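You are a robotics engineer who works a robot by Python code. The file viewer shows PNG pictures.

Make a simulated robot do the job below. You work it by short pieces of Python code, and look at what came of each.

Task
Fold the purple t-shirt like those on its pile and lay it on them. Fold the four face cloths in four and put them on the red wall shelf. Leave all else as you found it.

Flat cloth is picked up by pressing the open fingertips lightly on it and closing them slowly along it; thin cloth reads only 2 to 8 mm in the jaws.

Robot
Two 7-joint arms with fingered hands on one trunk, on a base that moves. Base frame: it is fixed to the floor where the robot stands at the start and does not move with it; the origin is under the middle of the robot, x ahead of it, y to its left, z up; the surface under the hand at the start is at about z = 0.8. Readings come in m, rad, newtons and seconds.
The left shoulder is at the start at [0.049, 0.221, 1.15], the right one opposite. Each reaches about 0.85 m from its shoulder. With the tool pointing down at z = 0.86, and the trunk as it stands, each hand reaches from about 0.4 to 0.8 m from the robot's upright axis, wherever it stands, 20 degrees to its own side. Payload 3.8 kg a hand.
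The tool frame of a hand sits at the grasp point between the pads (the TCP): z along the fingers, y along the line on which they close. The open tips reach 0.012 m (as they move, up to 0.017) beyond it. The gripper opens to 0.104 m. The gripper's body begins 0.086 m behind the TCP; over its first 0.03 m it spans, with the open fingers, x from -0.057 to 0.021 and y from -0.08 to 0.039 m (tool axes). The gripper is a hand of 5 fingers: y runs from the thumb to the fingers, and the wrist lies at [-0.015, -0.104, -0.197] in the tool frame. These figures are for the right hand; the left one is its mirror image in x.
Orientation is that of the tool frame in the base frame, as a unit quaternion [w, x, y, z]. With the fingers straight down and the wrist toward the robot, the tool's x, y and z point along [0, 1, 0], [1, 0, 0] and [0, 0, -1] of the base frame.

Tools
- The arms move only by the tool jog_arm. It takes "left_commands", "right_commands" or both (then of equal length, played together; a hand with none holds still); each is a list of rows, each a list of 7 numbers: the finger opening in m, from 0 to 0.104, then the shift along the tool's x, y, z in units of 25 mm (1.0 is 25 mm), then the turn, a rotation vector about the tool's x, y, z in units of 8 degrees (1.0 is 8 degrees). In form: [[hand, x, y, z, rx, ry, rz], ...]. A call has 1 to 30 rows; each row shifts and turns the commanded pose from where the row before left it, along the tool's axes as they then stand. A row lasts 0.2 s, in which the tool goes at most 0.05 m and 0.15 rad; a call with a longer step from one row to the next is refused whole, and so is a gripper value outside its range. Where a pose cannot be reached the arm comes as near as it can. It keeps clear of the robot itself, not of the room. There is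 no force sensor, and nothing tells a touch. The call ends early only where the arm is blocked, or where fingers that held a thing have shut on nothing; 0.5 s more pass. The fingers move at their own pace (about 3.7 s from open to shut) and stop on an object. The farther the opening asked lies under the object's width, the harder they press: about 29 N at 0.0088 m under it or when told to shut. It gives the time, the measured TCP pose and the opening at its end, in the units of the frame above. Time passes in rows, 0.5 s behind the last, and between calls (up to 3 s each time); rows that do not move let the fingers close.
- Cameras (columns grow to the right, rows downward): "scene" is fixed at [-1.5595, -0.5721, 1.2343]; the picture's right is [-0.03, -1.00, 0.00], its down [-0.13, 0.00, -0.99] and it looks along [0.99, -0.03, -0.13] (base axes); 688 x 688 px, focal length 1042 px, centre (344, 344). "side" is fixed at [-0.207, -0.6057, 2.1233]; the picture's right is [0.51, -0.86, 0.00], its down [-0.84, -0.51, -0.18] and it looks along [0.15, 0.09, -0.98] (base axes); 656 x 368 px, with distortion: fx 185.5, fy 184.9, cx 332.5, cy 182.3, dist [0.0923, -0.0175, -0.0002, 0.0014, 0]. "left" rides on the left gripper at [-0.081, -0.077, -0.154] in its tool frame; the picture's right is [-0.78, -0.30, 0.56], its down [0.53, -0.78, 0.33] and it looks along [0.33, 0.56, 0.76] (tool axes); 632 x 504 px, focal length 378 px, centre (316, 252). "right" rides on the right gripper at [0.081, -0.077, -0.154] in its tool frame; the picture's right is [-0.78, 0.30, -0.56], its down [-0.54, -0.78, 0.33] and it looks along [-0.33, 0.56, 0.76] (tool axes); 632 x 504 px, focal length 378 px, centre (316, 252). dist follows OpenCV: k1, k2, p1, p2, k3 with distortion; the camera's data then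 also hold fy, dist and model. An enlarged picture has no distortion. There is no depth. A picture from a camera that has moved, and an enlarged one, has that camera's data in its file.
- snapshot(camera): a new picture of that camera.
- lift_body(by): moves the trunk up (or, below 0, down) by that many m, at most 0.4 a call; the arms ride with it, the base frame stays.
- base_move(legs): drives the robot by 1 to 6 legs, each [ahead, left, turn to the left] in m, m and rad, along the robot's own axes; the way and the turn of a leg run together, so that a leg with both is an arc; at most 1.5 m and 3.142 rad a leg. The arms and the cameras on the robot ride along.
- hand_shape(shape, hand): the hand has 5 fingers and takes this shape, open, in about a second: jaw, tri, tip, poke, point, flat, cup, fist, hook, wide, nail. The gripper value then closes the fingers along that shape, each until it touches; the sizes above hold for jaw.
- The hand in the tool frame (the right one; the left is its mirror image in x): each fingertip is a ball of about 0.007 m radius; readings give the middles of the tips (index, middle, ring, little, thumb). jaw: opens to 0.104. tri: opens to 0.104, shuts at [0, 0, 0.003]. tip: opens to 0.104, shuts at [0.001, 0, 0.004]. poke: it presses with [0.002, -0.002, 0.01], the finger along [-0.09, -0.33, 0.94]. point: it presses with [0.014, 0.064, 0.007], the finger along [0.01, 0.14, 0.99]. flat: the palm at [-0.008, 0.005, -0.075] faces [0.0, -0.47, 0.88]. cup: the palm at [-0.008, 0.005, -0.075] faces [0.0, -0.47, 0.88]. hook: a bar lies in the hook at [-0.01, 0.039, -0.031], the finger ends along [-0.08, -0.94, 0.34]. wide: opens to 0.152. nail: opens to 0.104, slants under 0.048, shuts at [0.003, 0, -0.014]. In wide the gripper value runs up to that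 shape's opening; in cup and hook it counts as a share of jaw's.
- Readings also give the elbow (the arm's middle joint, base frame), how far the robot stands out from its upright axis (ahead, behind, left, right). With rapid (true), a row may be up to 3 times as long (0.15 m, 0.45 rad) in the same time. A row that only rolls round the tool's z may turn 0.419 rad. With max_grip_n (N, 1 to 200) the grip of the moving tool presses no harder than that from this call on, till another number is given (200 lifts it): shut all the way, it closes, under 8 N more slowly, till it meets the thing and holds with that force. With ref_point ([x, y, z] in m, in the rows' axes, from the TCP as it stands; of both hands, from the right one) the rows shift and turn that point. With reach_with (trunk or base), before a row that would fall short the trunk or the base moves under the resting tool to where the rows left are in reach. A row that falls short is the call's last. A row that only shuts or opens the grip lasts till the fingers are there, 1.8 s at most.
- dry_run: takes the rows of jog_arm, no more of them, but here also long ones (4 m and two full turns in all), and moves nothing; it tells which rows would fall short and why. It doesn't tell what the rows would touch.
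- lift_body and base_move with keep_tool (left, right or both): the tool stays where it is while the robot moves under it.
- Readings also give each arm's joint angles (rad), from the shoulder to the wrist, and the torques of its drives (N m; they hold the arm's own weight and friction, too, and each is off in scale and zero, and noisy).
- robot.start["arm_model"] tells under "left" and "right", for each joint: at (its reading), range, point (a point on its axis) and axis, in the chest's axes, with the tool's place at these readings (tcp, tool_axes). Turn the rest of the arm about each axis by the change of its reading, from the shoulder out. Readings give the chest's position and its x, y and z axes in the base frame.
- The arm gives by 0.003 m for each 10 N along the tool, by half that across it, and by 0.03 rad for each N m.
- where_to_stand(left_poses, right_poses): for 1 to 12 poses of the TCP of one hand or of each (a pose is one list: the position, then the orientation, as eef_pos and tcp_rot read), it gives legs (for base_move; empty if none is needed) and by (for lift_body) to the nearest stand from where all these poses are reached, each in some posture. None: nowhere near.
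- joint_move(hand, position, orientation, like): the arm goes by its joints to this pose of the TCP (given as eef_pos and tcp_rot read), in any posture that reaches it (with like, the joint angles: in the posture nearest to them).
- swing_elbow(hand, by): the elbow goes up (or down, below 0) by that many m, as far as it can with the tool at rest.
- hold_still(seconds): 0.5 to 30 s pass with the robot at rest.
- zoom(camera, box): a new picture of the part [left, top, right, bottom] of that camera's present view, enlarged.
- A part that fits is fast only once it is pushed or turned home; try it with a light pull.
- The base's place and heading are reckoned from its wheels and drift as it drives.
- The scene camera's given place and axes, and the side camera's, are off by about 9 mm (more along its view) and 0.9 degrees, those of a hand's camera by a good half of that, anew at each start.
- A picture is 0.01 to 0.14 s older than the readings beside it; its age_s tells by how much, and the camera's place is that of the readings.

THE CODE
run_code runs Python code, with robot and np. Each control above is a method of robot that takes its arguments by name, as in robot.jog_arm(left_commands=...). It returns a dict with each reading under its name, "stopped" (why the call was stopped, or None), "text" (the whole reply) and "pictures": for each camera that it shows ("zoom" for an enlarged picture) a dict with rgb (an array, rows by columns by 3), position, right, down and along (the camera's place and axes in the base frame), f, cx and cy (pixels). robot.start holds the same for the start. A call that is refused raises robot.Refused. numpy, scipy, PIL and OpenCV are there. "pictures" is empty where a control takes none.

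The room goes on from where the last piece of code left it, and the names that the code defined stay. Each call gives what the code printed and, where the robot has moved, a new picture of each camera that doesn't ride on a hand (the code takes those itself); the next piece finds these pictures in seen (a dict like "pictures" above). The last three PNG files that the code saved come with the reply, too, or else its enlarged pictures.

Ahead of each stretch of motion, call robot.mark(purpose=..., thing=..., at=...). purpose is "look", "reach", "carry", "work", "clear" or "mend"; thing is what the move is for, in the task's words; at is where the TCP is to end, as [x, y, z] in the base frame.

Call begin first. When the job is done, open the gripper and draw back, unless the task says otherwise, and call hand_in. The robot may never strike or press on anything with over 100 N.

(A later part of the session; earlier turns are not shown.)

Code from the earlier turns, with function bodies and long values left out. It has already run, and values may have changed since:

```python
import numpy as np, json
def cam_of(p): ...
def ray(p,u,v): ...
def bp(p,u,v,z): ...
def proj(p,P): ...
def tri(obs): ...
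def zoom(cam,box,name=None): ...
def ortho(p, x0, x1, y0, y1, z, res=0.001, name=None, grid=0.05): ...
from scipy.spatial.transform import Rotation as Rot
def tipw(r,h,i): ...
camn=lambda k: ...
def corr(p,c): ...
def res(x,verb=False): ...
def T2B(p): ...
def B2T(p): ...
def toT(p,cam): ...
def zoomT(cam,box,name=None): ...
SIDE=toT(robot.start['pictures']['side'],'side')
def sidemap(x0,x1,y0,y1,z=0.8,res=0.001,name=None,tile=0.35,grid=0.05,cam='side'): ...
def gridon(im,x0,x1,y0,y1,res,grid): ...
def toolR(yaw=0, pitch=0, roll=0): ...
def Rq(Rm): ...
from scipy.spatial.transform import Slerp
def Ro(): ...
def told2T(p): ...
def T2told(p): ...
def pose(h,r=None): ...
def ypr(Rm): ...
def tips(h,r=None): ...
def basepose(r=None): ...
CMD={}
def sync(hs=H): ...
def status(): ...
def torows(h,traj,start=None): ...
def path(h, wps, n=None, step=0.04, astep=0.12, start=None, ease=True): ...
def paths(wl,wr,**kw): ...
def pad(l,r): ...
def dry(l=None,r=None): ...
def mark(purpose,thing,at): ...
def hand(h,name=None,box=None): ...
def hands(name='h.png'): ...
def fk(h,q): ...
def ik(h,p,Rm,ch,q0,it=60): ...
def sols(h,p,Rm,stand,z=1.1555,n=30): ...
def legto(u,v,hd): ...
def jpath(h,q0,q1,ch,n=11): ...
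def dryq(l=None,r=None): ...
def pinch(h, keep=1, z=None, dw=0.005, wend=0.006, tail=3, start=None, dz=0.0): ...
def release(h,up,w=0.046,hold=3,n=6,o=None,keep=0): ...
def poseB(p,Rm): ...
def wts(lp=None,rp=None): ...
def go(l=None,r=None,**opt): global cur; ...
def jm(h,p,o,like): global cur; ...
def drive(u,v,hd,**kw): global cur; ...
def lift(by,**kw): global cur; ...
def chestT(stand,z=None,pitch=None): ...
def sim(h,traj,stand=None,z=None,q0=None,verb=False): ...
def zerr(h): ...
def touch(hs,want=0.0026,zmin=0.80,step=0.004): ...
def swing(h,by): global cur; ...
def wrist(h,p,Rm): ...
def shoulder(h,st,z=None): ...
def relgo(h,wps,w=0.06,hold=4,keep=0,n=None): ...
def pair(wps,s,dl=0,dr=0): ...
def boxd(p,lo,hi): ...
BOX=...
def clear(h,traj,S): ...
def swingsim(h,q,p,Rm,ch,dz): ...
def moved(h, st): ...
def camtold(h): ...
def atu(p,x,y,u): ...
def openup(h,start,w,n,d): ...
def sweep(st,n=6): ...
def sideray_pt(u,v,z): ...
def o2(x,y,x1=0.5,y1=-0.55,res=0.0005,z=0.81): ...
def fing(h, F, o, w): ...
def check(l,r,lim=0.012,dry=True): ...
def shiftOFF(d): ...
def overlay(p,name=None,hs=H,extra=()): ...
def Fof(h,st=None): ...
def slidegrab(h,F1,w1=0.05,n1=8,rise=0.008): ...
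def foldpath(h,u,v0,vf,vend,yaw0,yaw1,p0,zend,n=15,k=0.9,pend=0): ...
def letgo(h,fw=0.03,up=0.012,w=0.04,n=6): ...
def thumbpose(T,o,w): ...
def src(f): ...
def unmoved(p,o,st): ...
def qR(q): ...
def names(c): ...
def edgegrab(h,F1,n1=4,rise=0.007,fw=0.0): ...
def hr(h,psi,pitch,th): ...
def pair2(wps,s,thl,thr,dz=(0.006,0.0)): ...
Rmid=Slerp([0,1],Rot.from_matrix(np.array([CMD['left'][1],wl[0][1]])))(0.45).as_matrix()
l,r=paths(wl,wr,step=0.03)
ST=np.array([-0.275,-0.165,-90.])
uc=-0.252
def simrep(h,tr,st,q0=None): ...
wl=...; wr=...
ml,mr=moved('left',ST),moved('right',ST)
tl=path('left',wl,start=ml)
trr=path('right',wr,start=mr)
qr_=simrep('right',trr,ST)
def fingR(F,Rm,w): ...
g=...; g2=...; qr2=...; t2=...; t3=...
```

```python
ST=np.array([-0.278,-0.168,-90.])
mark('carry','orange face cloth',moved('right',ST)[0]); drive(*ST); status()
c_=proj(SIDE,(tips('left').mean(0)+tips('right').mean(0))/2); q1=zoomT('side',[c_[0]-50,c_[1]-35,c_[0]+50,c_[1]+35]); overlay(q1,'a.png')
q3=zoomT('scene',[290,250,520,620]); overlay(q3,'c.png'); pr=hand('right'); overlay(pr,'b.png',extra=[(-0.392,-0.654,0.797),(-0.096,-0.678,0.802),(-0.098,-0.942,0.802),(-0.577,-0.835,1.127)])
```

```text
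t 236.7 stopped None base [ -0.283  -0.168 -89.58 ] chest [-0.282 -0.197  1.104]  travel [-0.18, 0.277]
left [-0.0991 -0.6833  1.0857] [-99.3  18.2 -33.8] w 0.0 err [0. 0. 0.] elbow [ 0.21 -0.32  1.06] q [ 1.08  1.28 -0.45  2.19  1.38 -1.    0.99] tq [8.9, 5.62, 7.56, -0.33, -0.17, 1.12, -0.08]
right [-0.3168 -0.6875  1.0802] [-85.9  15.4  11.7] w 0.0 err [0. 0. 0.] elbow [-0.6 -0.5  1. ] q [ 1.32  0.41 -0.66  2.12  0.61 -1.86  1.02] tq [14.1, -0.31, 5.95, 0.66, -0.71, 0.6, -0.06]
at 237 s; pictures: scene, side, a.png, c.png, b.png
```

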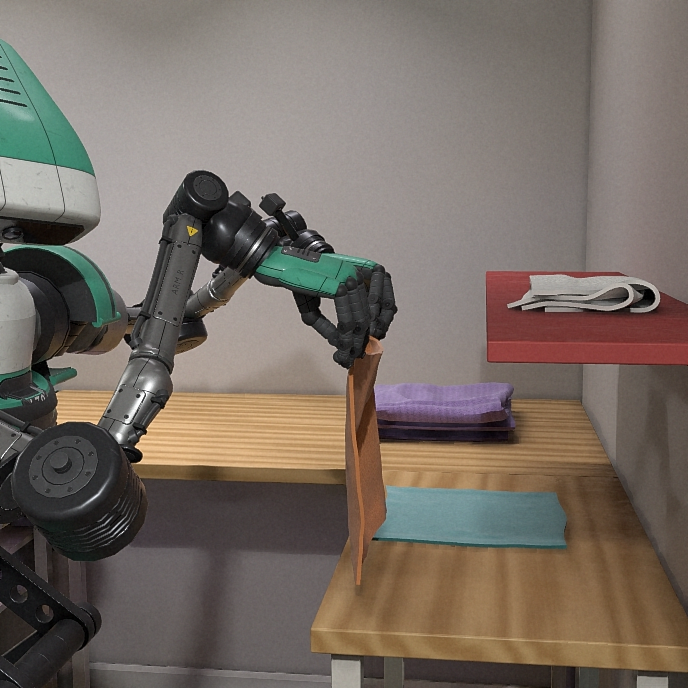

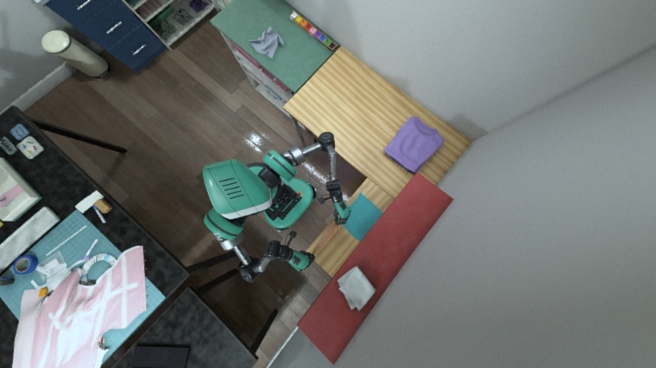

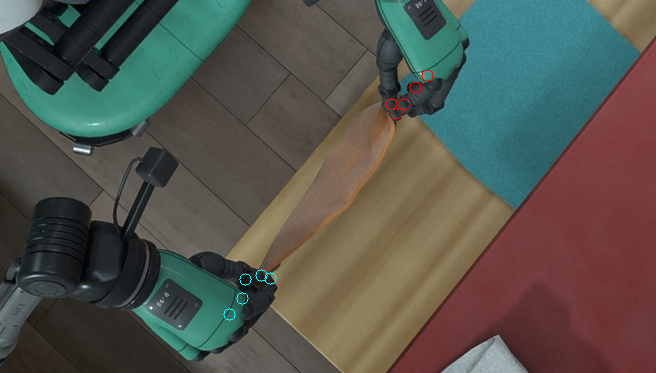

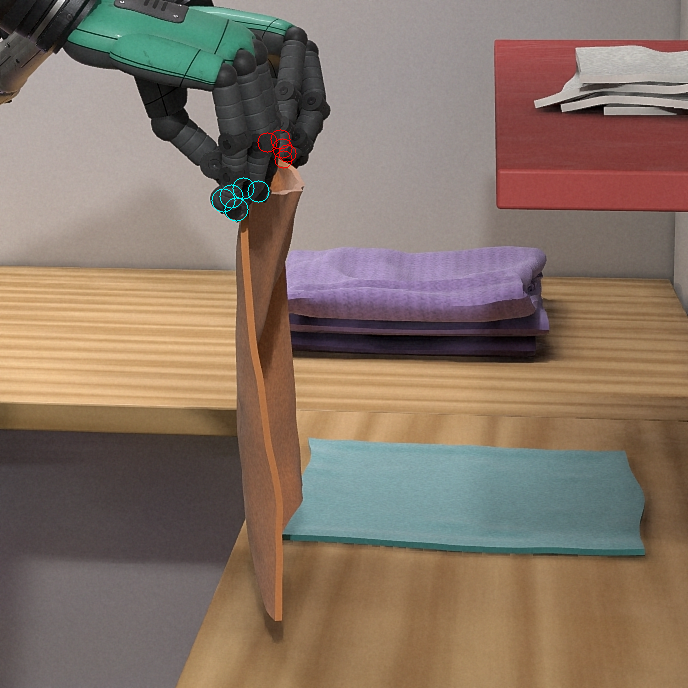

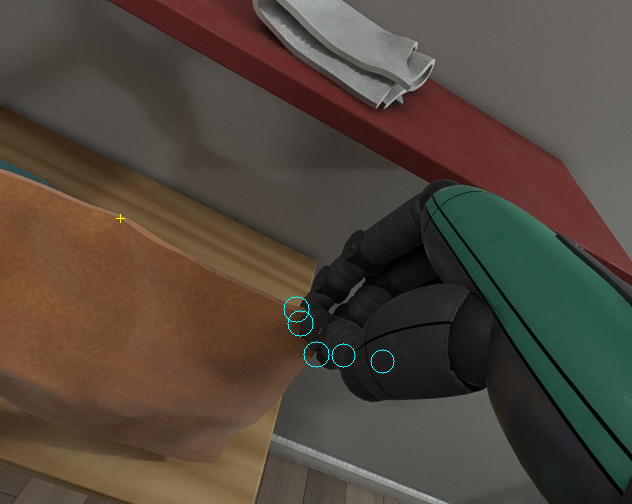

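```python
uc=-0.248
wl,wr=pair2([((uc+0.012,-0.637,1.068),-90,3),((uc,-0.632,0.985),-90,3),((uc,-0.75,0.915),-90,12),((uc,-0.865,0.868),-90,18)],0.226,35,12)
l,r=paths(wl,wr,step=0.032)
print(np.array([a[0] for a in r]).round(3))
if check(l,r):
    mark('work','orange face cloth',r[-1][0]); go(l,r); status()
    sidemap(-0.45,-0.05,-0.92,-0.6,z=0.80,res=0.0007,name='a.png'); q3=zoomT('scene',[300,420,600,680],'b.png'); pr=hand('right','c.png')
```

```text
[[-0.326 -0.672  1.079]
 [-0.337 -0.654  1.077]
 [-0.346 -0.64   1.071]
 [-0.352 -0.636  1.061]
 [-0.357 -0.633  1.034]
 [-0.36  -0.632  1.   ]
 [-0.361 -0.634  0.977]
 [-0.361 -0.651  0.959]
 [-0.361 -0.681  0.943]
 [-0.361 -0.715  0.929]
 [-0.361 -0.746  0.917]
 [-0.361 -0.772  0.905]
 [-0.361 -0.795  0.894]
 [-0.361 -0.817  0.886]
 [-0.361 -0.836  0.878]
 [-0.361 -0.852  0.872]
 [-0.361 -0.865  0.868]]
left e0.000 d0.29-0.50 {} elbow [ 0.12 -0.42  0.96] q [ 1.04  0.73 -0.81  1.46  1.11 -0.59  0.55]
right e0.000 d0.30-0.49 {} elbow [-0.65 -0.47  1.01] q [ 1.39  0.63 -1.29  1.54  0.54 -0.89  1.16]
17 every row is in reach
t 244.1 stopped None base [ -0.283  -0.168 -89.58 ] chest [-0.284 -0.196  1.105]  travel [-0.18, 0.277]
left [-0.1368 -0.8641  0.8743] [-102.2   21.5  -32.8] w 0.0 err [-1.8  0.9  0.3] elbow [ 0.12 -0.42  0.96] q [ 1.04  0.73 -0.81  1.47  1.11 -0.6   0.56] tq [14.63, 4.06, 7.94, 4.06, -0.05, 1.17, -0.05]
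right [-0.3627 -0.8652  0.8689] [-86.3  18.4  11.5] w 0.0 err [-1.7 -0.2  0.9] elbow [-0.64 -0.47  0.97] q [ 1.22  0.57 -1.04  1.56  0.47 -0.97  1.01] tq [15.93, 1.48, 8.29, 3.39, -0.66, 0.78, -0.01]
at 245 s; pictures: scene, side, a.png, b.png, c.png
```

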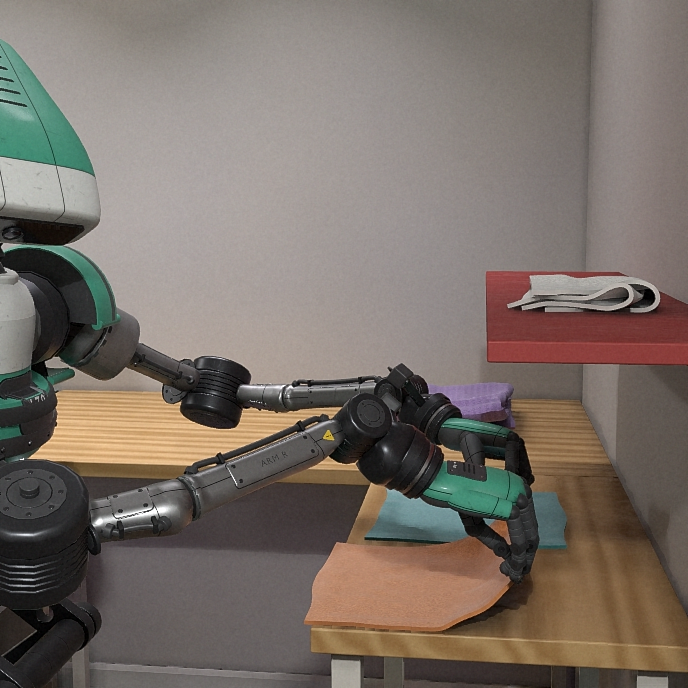

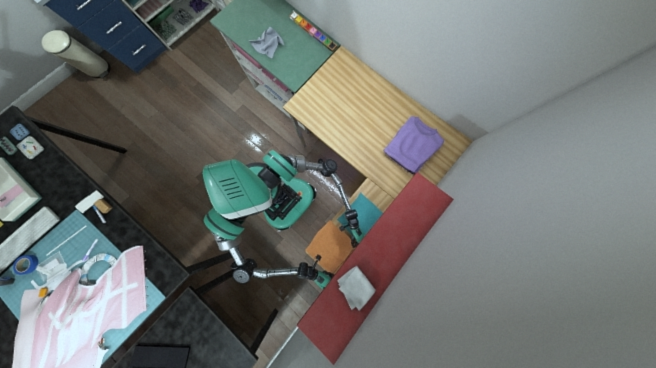

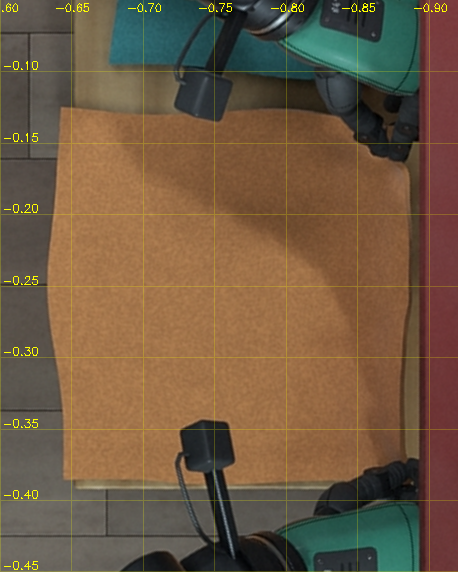

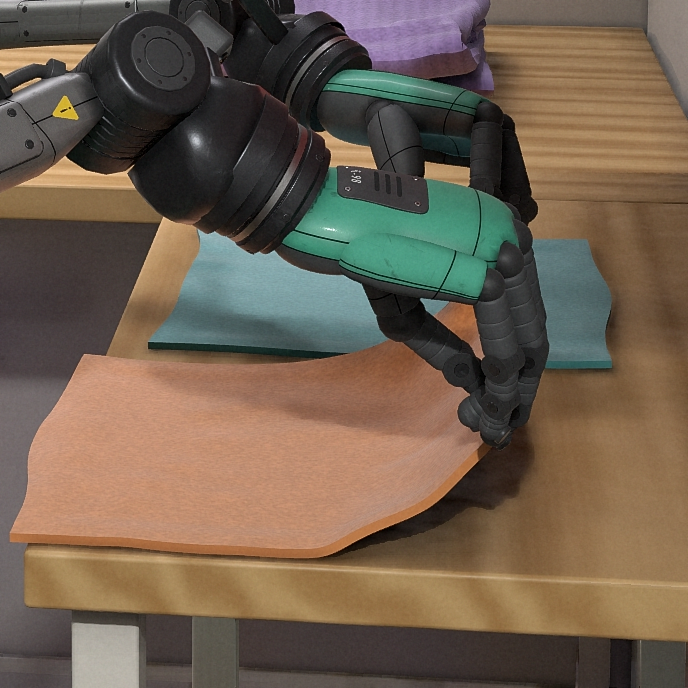

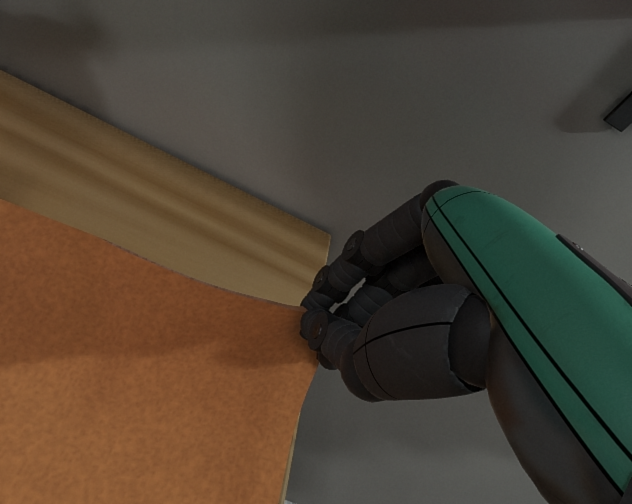

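```python
wl,wr=pair2([((uc,-0.82,0.897),-90,24),((uc,-0.765,0.911),-90,32),((uc,-0.71,0.894),-90,42),((uc,-0.675,0.858),-90,50),((uc,-0.660,0.826),-90,55)],0.227,35,12)
l,r=paths(wl,wr,step=0.028)
if check(l,r):
    mark('work','orange face cloth',r[-1][0]); go(l,r); status()
    sidemap(-0.45,-0.05,-0.85,-0.55,z=0.805,res=0.0006,name='a.png'); q3=zoomT('scene',[260,480,500,680],'b.png'); pr=hand('right','c.png')
```

```text
left e0.000 d0.34-0.49 {('wing', 'palm'): 0.04} elbow [ 0.1  -0.17  0.86] q [-0.18  0.62 -0.15  2.1  -0.07  0.15  0.91]
right e0.000 d0.31-0.47 {} elbow [-0.71 -0.31  0.91] q [ 0.54  0.9  -1.19  2.2  -1.06 -1.05  1.84]
13 every row is in reach
t 250.8 stopped None base [ -0.283  -0.168 -89.58 ] chest [-0.284 -0.196  1.104]  travel [-0.18, 0.277]
left [-0.1358 -0.6592  0.8322] [-119.6   60.   -19.3] w 0.0 err [-1.3  0.8  0.2] elbow [ 0.1  -0.17  0.86] q [-0.19  0.63 -0.15  2.11 -0.02  0.14  0.87] tq [4.38, 4.66, 3.95, 6.62, 0.17, 0.97, -0.02]
right [-0.3633 -0.6601  0.8262] [-79.9  55.4   6.8] w 0.0 err [-1.8 -0.1  0.2] elbow [-0.72 -0.32  0.91] q [ 0.55  0.91 -1.2   2.21 -1.05 -1.06  1.84] tq [7.68, 3.09, 5.8, 5.71, -0.9, -0.22, -0.11]
at 251 s; pictures: scene, side, a.png, b.png, c.png
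```

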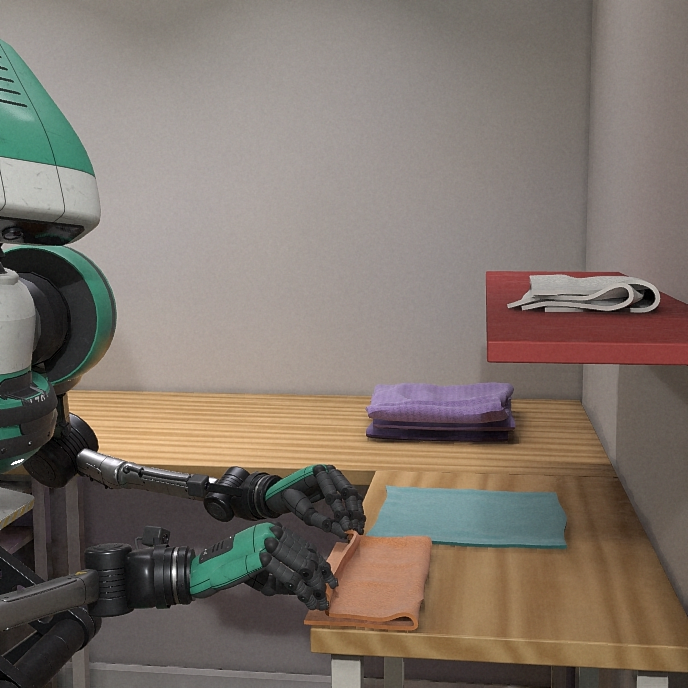

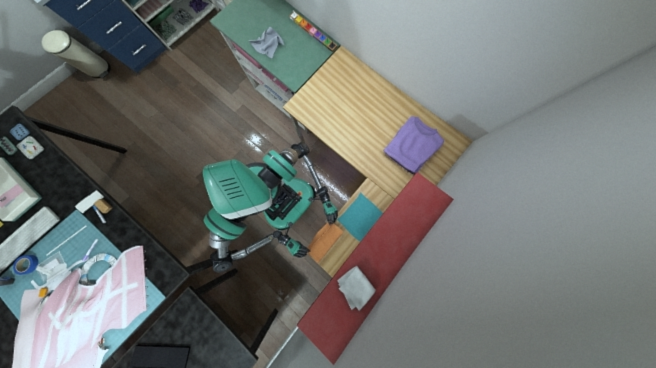

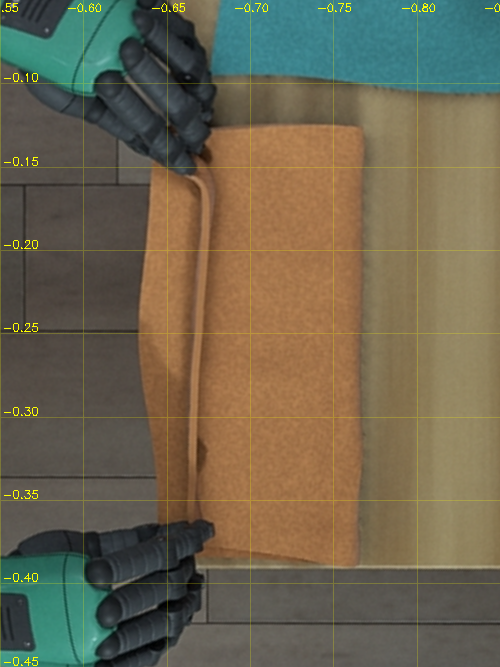

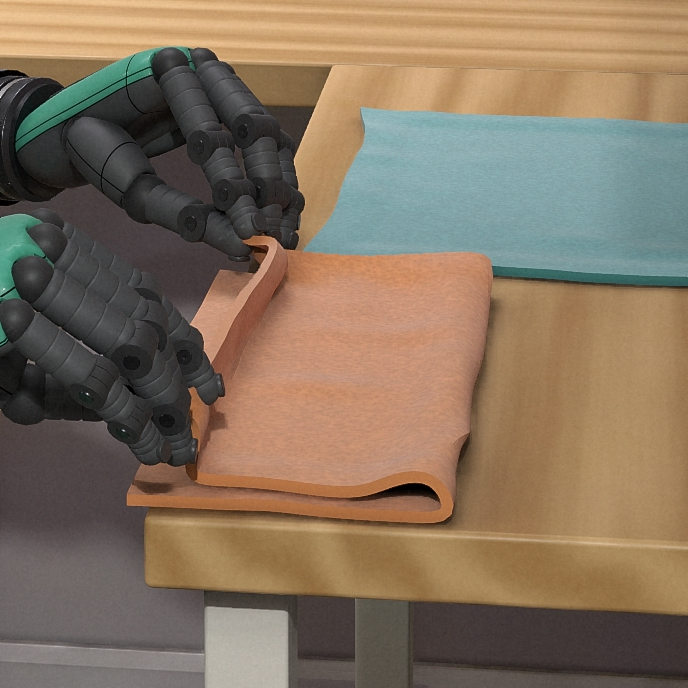

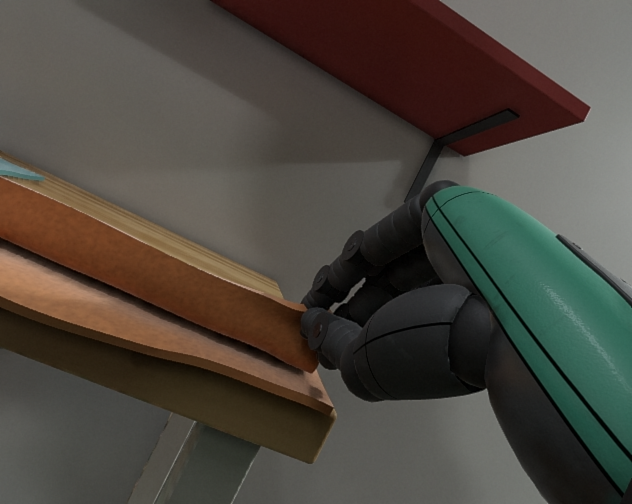

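```python
def backout(h,e,w=0.018,pull=0.011):
    p0,R0,_=CMD[h]; e=np.array(e,float)
    return [(p0+e*pull*0.5+[0,0,-0.001],R0,0.0),(p0+e*pull+[0,0,-0.002],R0,0.0),(p0+e*(pull+0.002)+[0,0,0.0],R0,w),(p0+e*(pull+0.005)+[0,0,0.003],R0,w),(p0+e*(pull+0.011)+[0,0,0.005],R0,w),(p0+e*(pull+0.022)+[0,0,0.007],R0,w),(p0+e*(pull+0.036)+[0,0,0.012],R0,w)]
l=backout('left',(0,1,0)); r=backout('right',(0,1,0))
THG=-15; Rg=hr('right',0,42,THG)
gpre=fingR((-0.362,-0.703,0.85),Rg,0.09)
r2=path('right',[((-0.375,-0.612,0.865),hr('right',-85,35,10),0.04),((-0.40,-0.665,0.89),(-45,10,0),0.07),((-0.405,-0.70,0.87),hr('right',-5,20,THG*0.7),0.09),gpre],start=r[-1])
l2=path('left',[fing('left',(-0.14,-0.645,0.885),(-99,42,0),0.09)],start=l[-1],n=14)
l2=l2+[l2[-1]]*(len(r2)-len(l2))
if check(l+l2,r+r2):
    mark('clear','orange face cloth',r[-1][0]); go(l,r)
    sidemap(-0.45,-0.05,-0.85,-0.55,z=0.805,res=0.0006,name='a.png'); q3=zoomT('scene',[260,480,500,680],'b.png'); status()
```

```text
left e0.042 d0.26-0.36 {} elbow [ 0.08 -0.12  0.86] q [-0.35  0.53 -0.21  2.48 -0.4  -0.63  0.71]
right e0.044 d0.26-0.49 {} elbow [-0.7  -0.35  0.92] q [ 0.65  0.81 -0.58  1.53  2.28 -1.01 -1.68]
32 left hand would fall short: row 18, 19, 20, 21, 22, 23, 24, 25, 26, 27, 28, 29, 30 (row 18: joint 4 at its end (1 is at the shoulder); short by 0.004 m and 0.07 rad; the  | right hand would fall short: row 11, 12, 13, 14, 15, 16 (row 11: joint 4 at its end (1 is at the shoulder); short by 0.008 m and 0.087 rad; another posture of the arm rea
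at 251 s; pictures: scene, side
```

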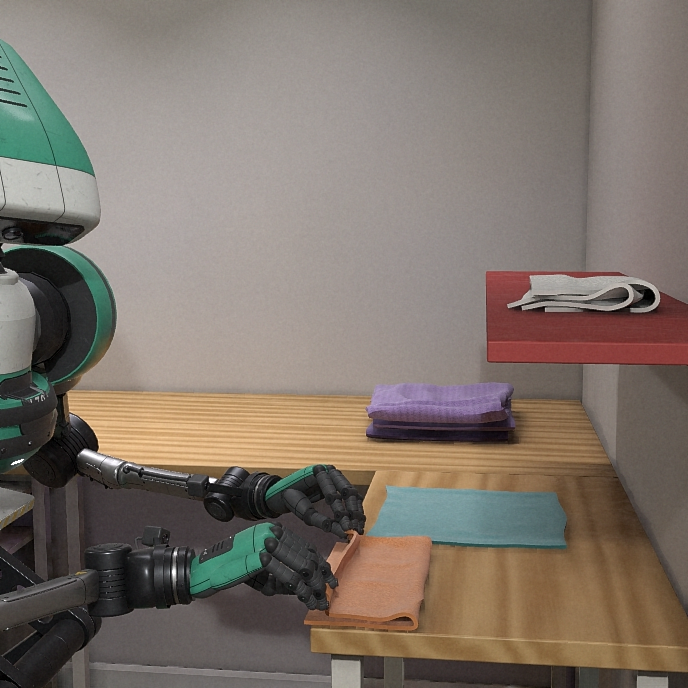

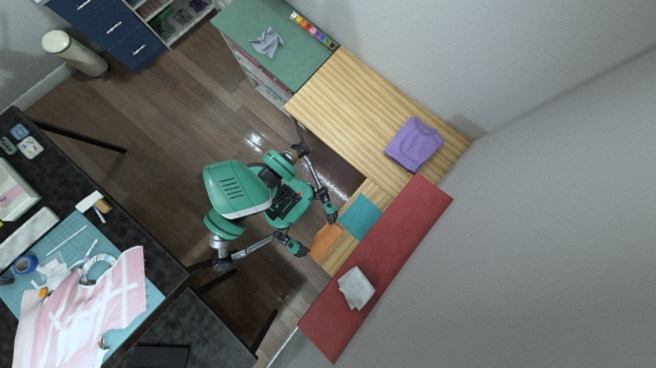

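```python
if check(l,r):
    mark('clear','orange face cloth',r[-1][0]); go(l,r)
    sidemap(-0.45,-0.05,-0.85,-0.55,z=0.805,res=0.0006,name='a.png'); q3=zoomT('scene',[260,480,500,680],'b.png'); status()
```

```text
left e0.000 d0.32-0.36 {} elbow [ 0.11 -0.12  0.88] q [-0.39  0.62 -0.05  2.25 -0.03  0.17  0.84]
right e0.000 d0.30-0.33 {} elbow [-0.73 -0.3   0.92] q [ 0.47  0.96 -1.23  2.34 -1.12 -1.14  1.81]
7 every row is in reach
t 253.4 stopped None base [ -0.283  -0.168 -89.58 ] chest [-0.284 -0.196  1.105]  travel [-0.18, 0.277]
left [-0.1356 -0.612   0.8447] [-119.7   59.9  -19.3] w 0.0189 err [-1.1  1.   0.7] elbow [ 0.1  -0.12  0.88] q [-0.4   0.62 -0.05  2.26 -0.03  0.16  0.84] tq [2.2, 4.13, 3.45, 6.76, 0.06, 1.02, -0.05]
right [-0.3622 -0.6136  0.8385] [-79.8  55.9   6.9] w 0.0183 err [-0.7 -0.6  0.5] elbow [-0.73 -0.3   0.92] q [ 0.48  0.96 -1.25  2.34 -1.13 -1.15  1.82] tq [5.47, 3.95, 4.52, 5.91, -1.06, -0.24, -0.02]
at 253 s; pictures: scene, side, a.png, b.png
```

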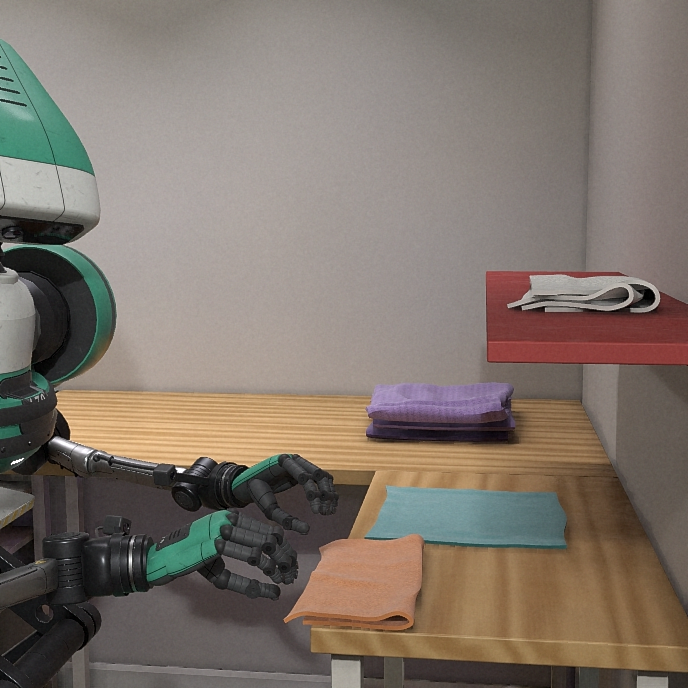

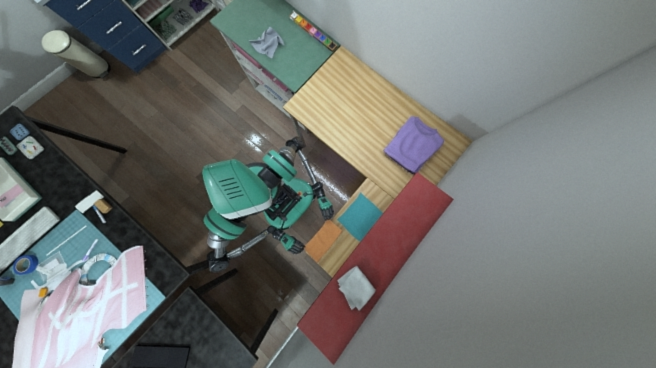

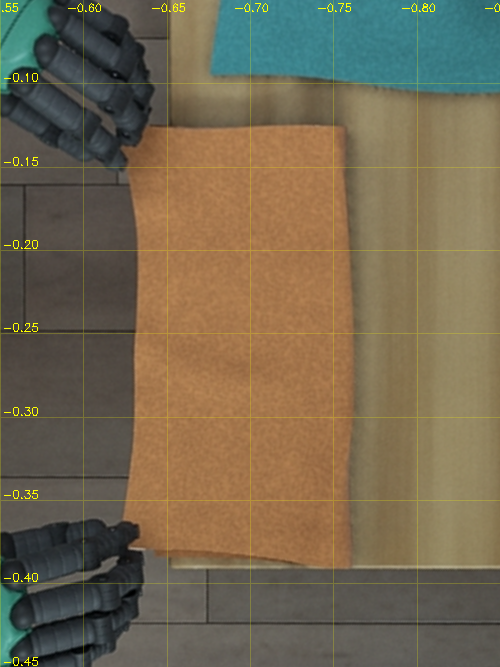

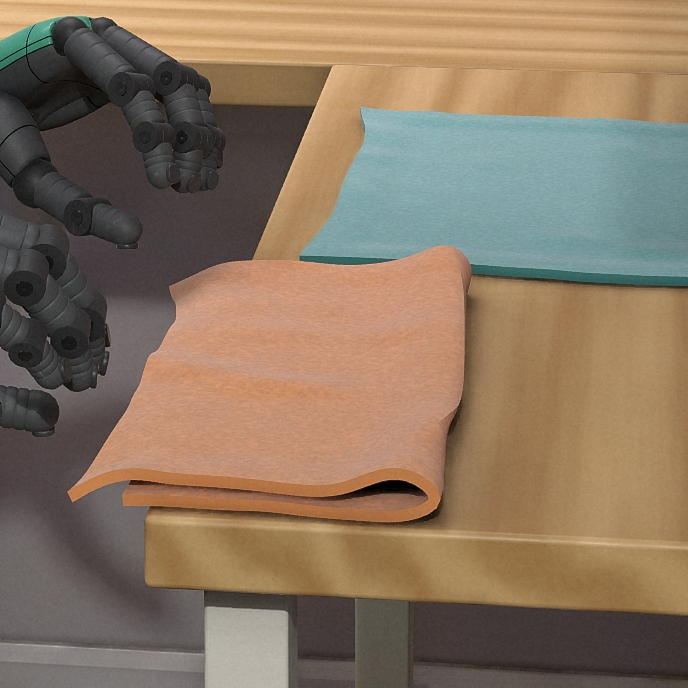

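```python
gpre=fingR((-0.360,-0.694,0.84),Rg,0.09)
r2=path('right',[((-0.372,-0.655,0.872),hr('right',-72,38,6),0.04),((-0.392,-0.69,0.885),(-40,14,0),0.07),((-0.402,-0.697,0.86),hr('right',-6,22,THG*0.7),0.09),gpre])
def mintip(h,tr):
    out=[]
    for p,Rm,w in tr:
        sg=1 if h=='right' else -1
        T=np.array([[0.006*sg,0.007+w/2,0.004],[-0.011*sg,0.007+w/2,0.004],[-0.028*sg,0.008+w/2,0],[0,-0.008-w/2,0.003]])@Rm.T+p
        out.append(T)
    return np.array(out)
T_=mintip('right',r2); print(T_[:,3].round(3))
if check(None,r2):
    mark('reach','orange face cloth',gpre[0]); go(None,r2); status()
    c_=proj(SIDE,tips('right').mean(0)); q1=zoomT('side',[c_[0]-30,c_[1]-22,c_[0]+30,c_[1]+22]); overlay(q1,'a.png')
    q3=zoomT('scene',[240,500,460,688]); overlay(q3,'b.png'); pr=hand('right'); overlay(pr,'c.png',extra=[(-0.392,-0.654,0.797),(-0.392,-0.75,0.797)])
```

```text
[[-0.363 -0.605  0.82 ]
 [-0.366 -0.611  0.827]
 [-0.369 -0.619  0.835]
 [-0.372 -0.626  0.843]
 [-0.376 -0.633  0.85 ]
 [-0.385 -0.628  0.846]
 [-0.392 -0.635  0.851]
 [-0.4   -0.642  0.857]
 [-0.407 -0.649  0.862]
 [-0.414 -0.656  0.866]
 [-0.421 -0.661  0.87 ]
 [-0.434 -0.661  0.868]
 [-0.439 -0.668  0.864]
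 [-0.444 -0.675  0.858]
 [-0.447 -0.682  0.851]
 [-0.449 -0.688  0.844]
 [-0.45  -0.693  0.836]
 [-0.447 -0.694  0.823]
 [-0.445 -0.694  0.809]
 [-0.443 -0.694  0.794]
 [-0.441 -0.694  0.781]
 [-0.439 -0.694  0.77 ]]
right e0.000 d0.27-0.49 {} elbow [-0.7  -0.34  0.91] q [ 0.61  0.82 -0.57  1.55  2.28 -0.99 -1.7 ]
22 every row is in reach
t 258.3 stopped None base [ -0.283  -0.168 -89.58 ] chest [-0.284 -0.197  1.103]  travel [-0.18, 0.277]
left [-0.1358 -0.6121  0.8448] [-119.7   59.9  -19.3] w 0.0189 err [-1.3  0.9  0.8] elbow [ 0.1  -0.12  0.88] q [-0.4   0.62 -0.04  2.26 -0.03  0.16  0.84] tq [1.9, 4.17, 3.17, 6.35, 0.06, 1.09, -0.05]
right [-0.402  -0.6938  0.8078] [-10.2  43.2 -11.4] w 0.0911 err [-0.9 -0.8 -0.1] elbow [-0.73 -0.36  0.96] q [ 0.81  0.98 -0.91  1.57  2.59 -0.87 -1.87] tq [11.75, 5.33, 8.53, 3.19, 1.01, -0.04, -0.04]
at 258 s; pictures: scene, side, a.png, b.png, c.png
```

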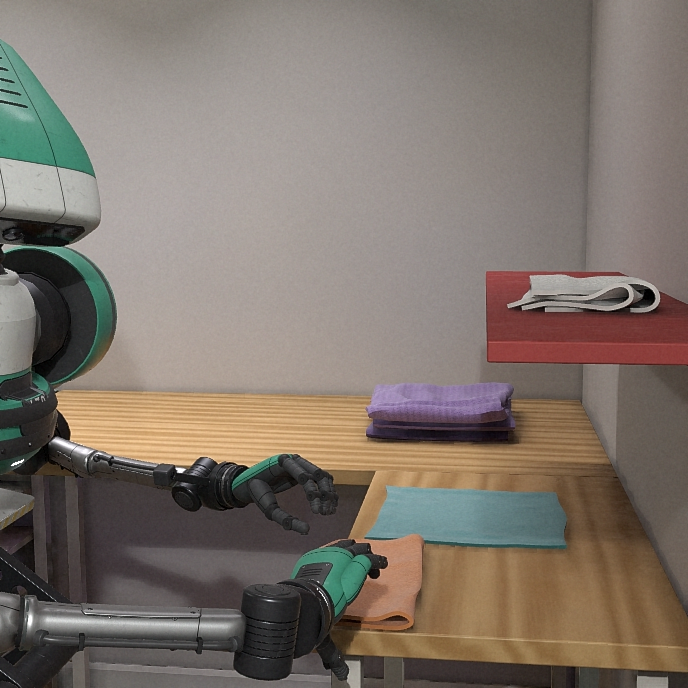

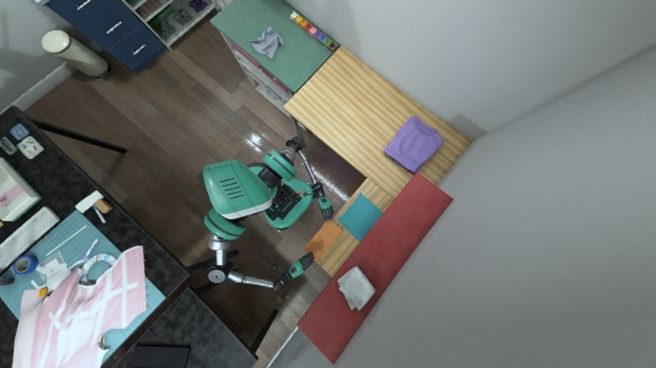

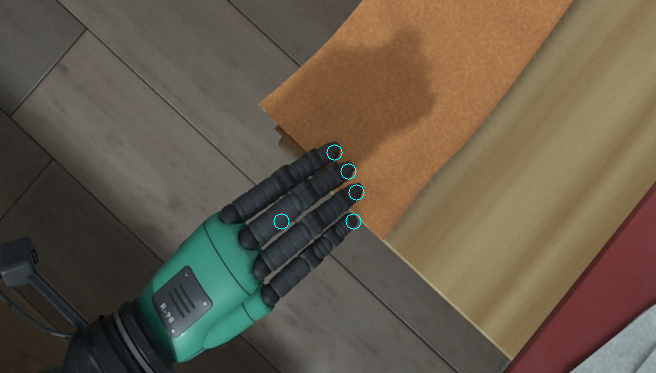

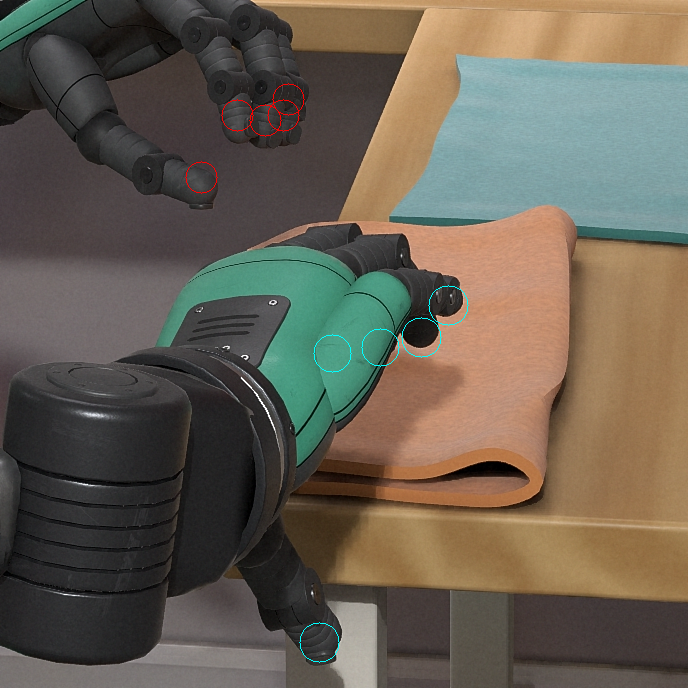

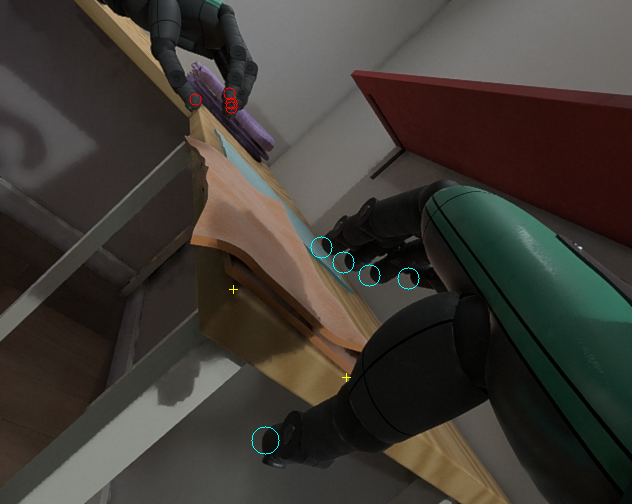

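```python
r=path('right',[fingR((-0.358,-0.694,0.8115),Rg,0.09)],n=4)
mark('reach','orange face cloth',(-0.395,-0.694,0.815)); go(None,r); touch(['right'],zmin=0.765,step=0.003,want=0.002); print(Fof('right'))
r=edgegrab('right',(-0.388,-0.694),n1=5,rise=0.007)
if check(None,r):
    go(None,r[:6]); pr=hand('right','a.png'); sidemap(-0.48,-0.08,-0.85,-0.55,z=0.805,res=0.0006,name='b.png'); status()
```

```text
touch [('right', np.float64(0.7728), np.float64(2.4))]
[-0.358  -0.694   0.8025]
right e0.000 d0.48-0.51 {} elbow [-0.69 -0.34  0.89] q [ 0.55  0.73 -0.44  1.56  2.15 -1.05 -1.62]
26 every row is in reach
t 263.4 stopped None base [ -0.283  -0.168 -89.58 ] chest [-0.284 -0.196  1.104]  travel [-0.18, 0.277]
left [-0.1355 -0.6117  0.8446] [-119.7   59.9  -19.3] w 0.0189 err [-1.   1.3  0.6] elbow [ 0.1  -0.12  0.88] q [-0.4   0.62 -0.05  2.26 -0.03  0.16  0.84] tq [2.05, 4.25, 3.34, 6.57, 0.06, 1.03, -0.07]
right [-0.4292 -0.6928  0.7777] [-10.   43.2 -11.2] w 0.0896 err [-0.1  0.2  0.3] elbow [-0.72 -0.35  0.93] q [ 0.66  0.9  -0.71  1.45  2.48 -1.01 -1.89] tq [10.61, 7.57, 6.43, 3.04, 0.36, 0.01, -0.04]
at 263 s; pictures: scene, side, a.png, b.png
```

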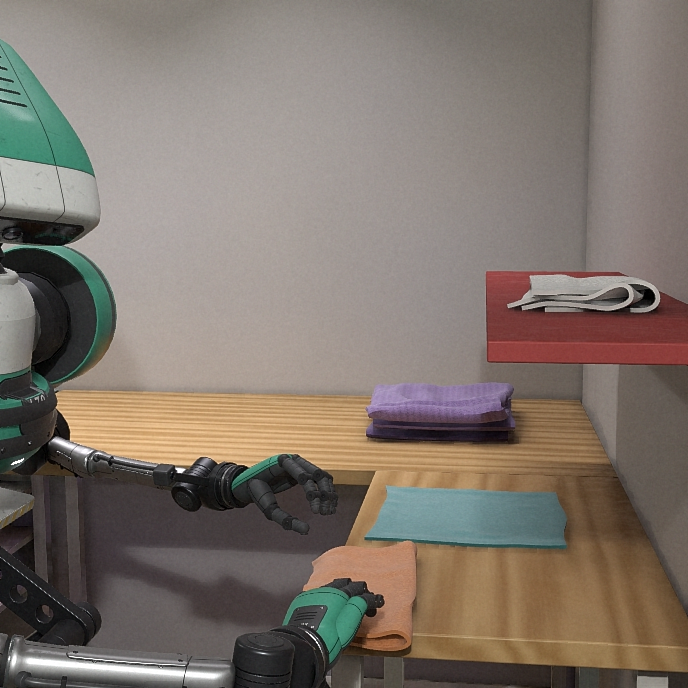

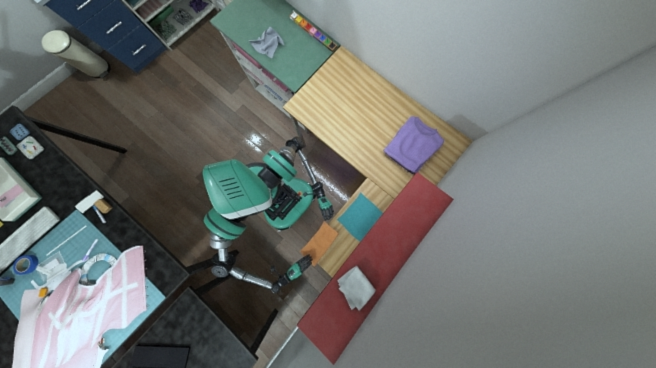

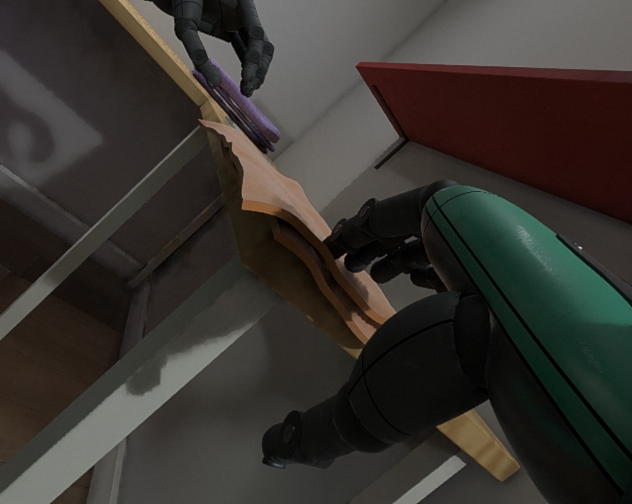

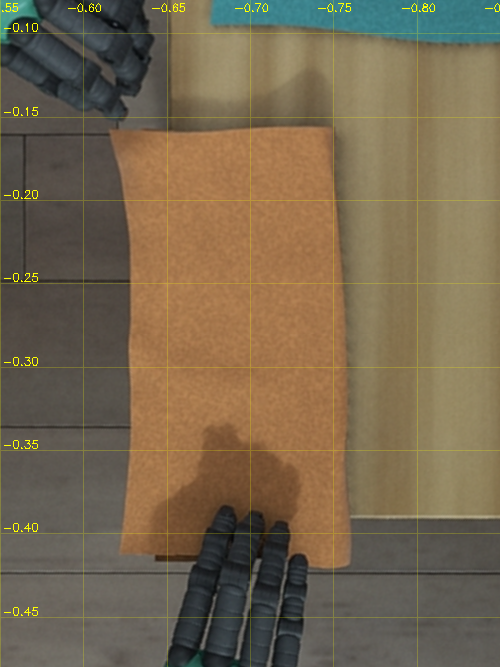

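```python
rc=[(p+[0,0,0.003],R_,w) for p,R_,w in r[6:]]
go(None,rc); status(); pr=hand('right','a.png',[200,170,460,400]); q3=zoomT('scene',[240,500,460,688],'b.png')
```

```text
t 267.9 stopped None base [ -0.283  -0.168 -89.58 ] chest [-0.284 -0.196  1.104]  travel [-0.18, 0.277]
left [-0.1356 -0.6118  0.8444] [-119.7   59.9  -19.3] w 0.0189 err [-1.1  1.2  0.4] elbow [ 0.1  -0.12  0.88] q [-0.4   0.62 -0.05  2.26 -0.03  0.16  0.84] tq [2.17, 3.76, 3.34, 6.45, 0.07, 1.0, -0.07]
right [-0.3982 -0.6931  0.8139] [-10.1  43.1 -11.2] w 0.0 err [-1.  -0.1 -0.3] elbow [-0.72 -0.35  0.93] q [ 0.69  0.91 -0.72  1.58  2.42 -0.92 -1.76] tq [10.84, 5.45, 7.59, 3.39, 0.92, -0.02, -0.07]
at 268 s; pictures: scene, side, a.png, b.png
```

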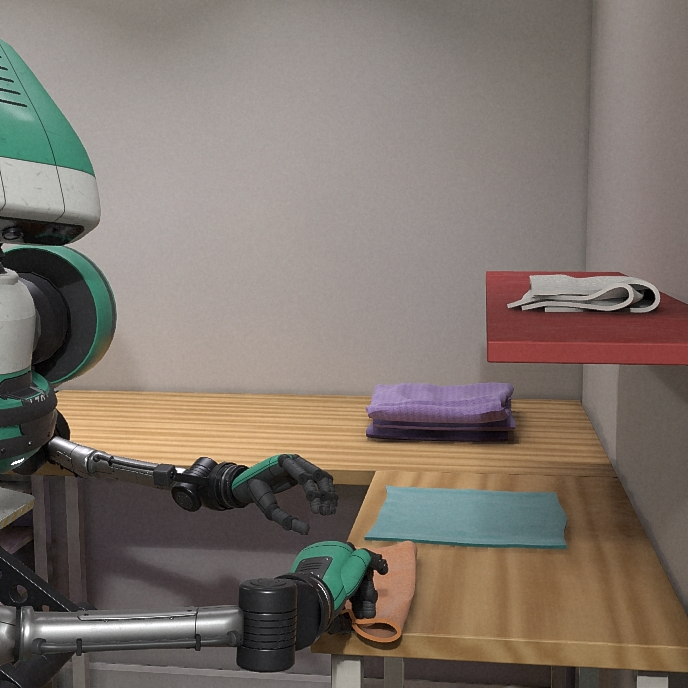

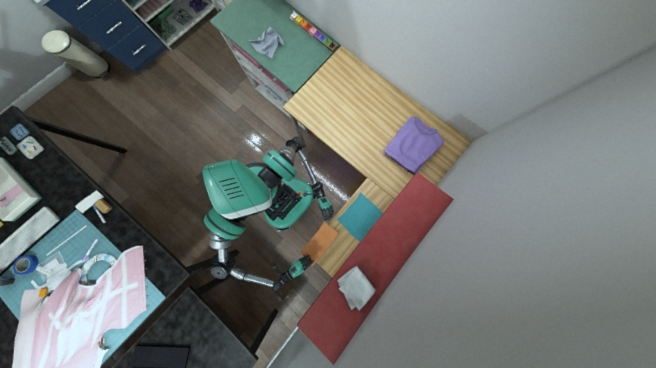

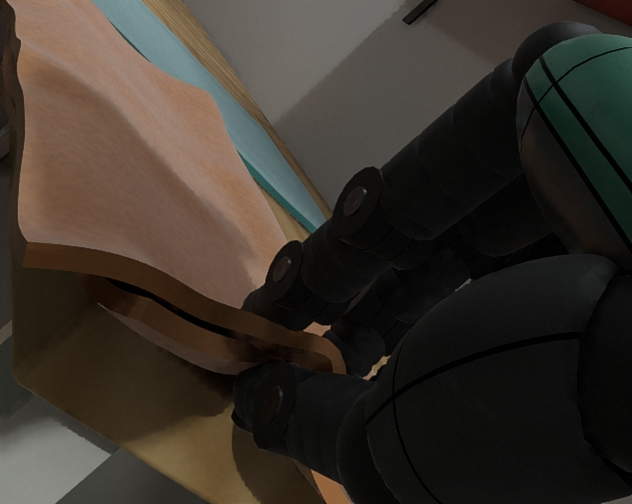

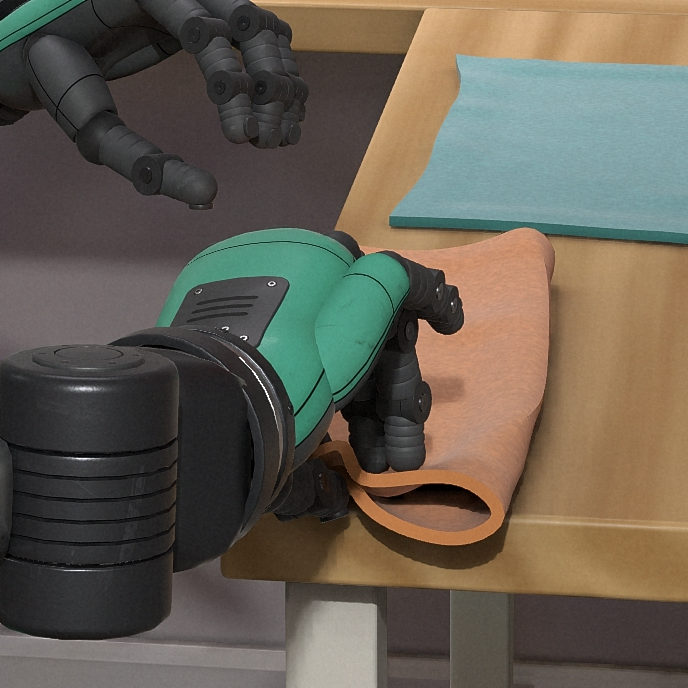

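```python
US=-0.474
r=path('right',[((-0.365,-0.70,0.91),hr('right',0,26,THG),None),((-0.33,-0.71,1.05),hr('right',-15,12,THG),None),((-0.385,-0.74,1.21),hr('right',-55,12,THG),None),((US,-0.785,1.335),hr('right',-90,15,THG),None)],step=0.04)
r3=path('right',[((US,-0.885,1.33),hr('right',-90,30,THG),None),((US,-0.95,1.275),hr('right',-90,42,THG),None),((US,-1.0,1.235),hr('right',-90,45,THG),None),((US,-0.95,1.235),hr('right',-90,50,THG),None),((US,-0.885,1.16),hr('right',-90,55,THG),None)],start=r[-1])
print(check(None,r+r3))
if check(None,r):
    mark('carry','orange face cloth',r[-1][0]); go(None,r); status()
    pr=hand('right','a.png'); q3=zoomT('scene',[330,0,688,400],'b.png'); pl=hand('left','c.png')
```

```text
right e0.000 d0.42-0.59 {} elbow [-0.69 -0.46  1.12] q [ 1.88  0.79 -1.45  1.74  0.13 -1.18  1.25]
37 every row is in reach
True
right e0.000 d0.42-0.57 {} elbow [-0.59 -0.46  1.26] q [ 2.38  0.41 -1.22  1.03  1.03 -1.72  0.4 ]
23 every row is in reach
t 273.3 stopped None base [ -0.283  -0.168 -89.58 ] chest [-0.284 -0.196  1.105]  travel [-0.18, 0.277]
left [-0.1356 -0.6119  0.8444] [-119.7   59.9  -19.3] w 0.0189 err [-1.1  1.1  0.4] elbow [ 0.1  -0.12  0.88] q [-0.4   0.62 -0.05  2.26 -0.03  0.17  0.84] tq [2.35, 4.04, 3.32, 7.05, 0.07, 1.04, -0.05]
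right [-0.4755 -0.7842  1.3356] [-94.   15.6 -14.3] w 0.0 err [-1.5  0.8  0.6] elbow [-0.6  -0.46  1.26] q [ 2.37  0.42 -1.22  1.06  1.02 -1.73  0.41] tq [15.04, -1.29, 4.99, -1.08, -0.7, 0.68, 0.01]
at 274 s; pictures: scene, side, a.png, b.png, c.png
```

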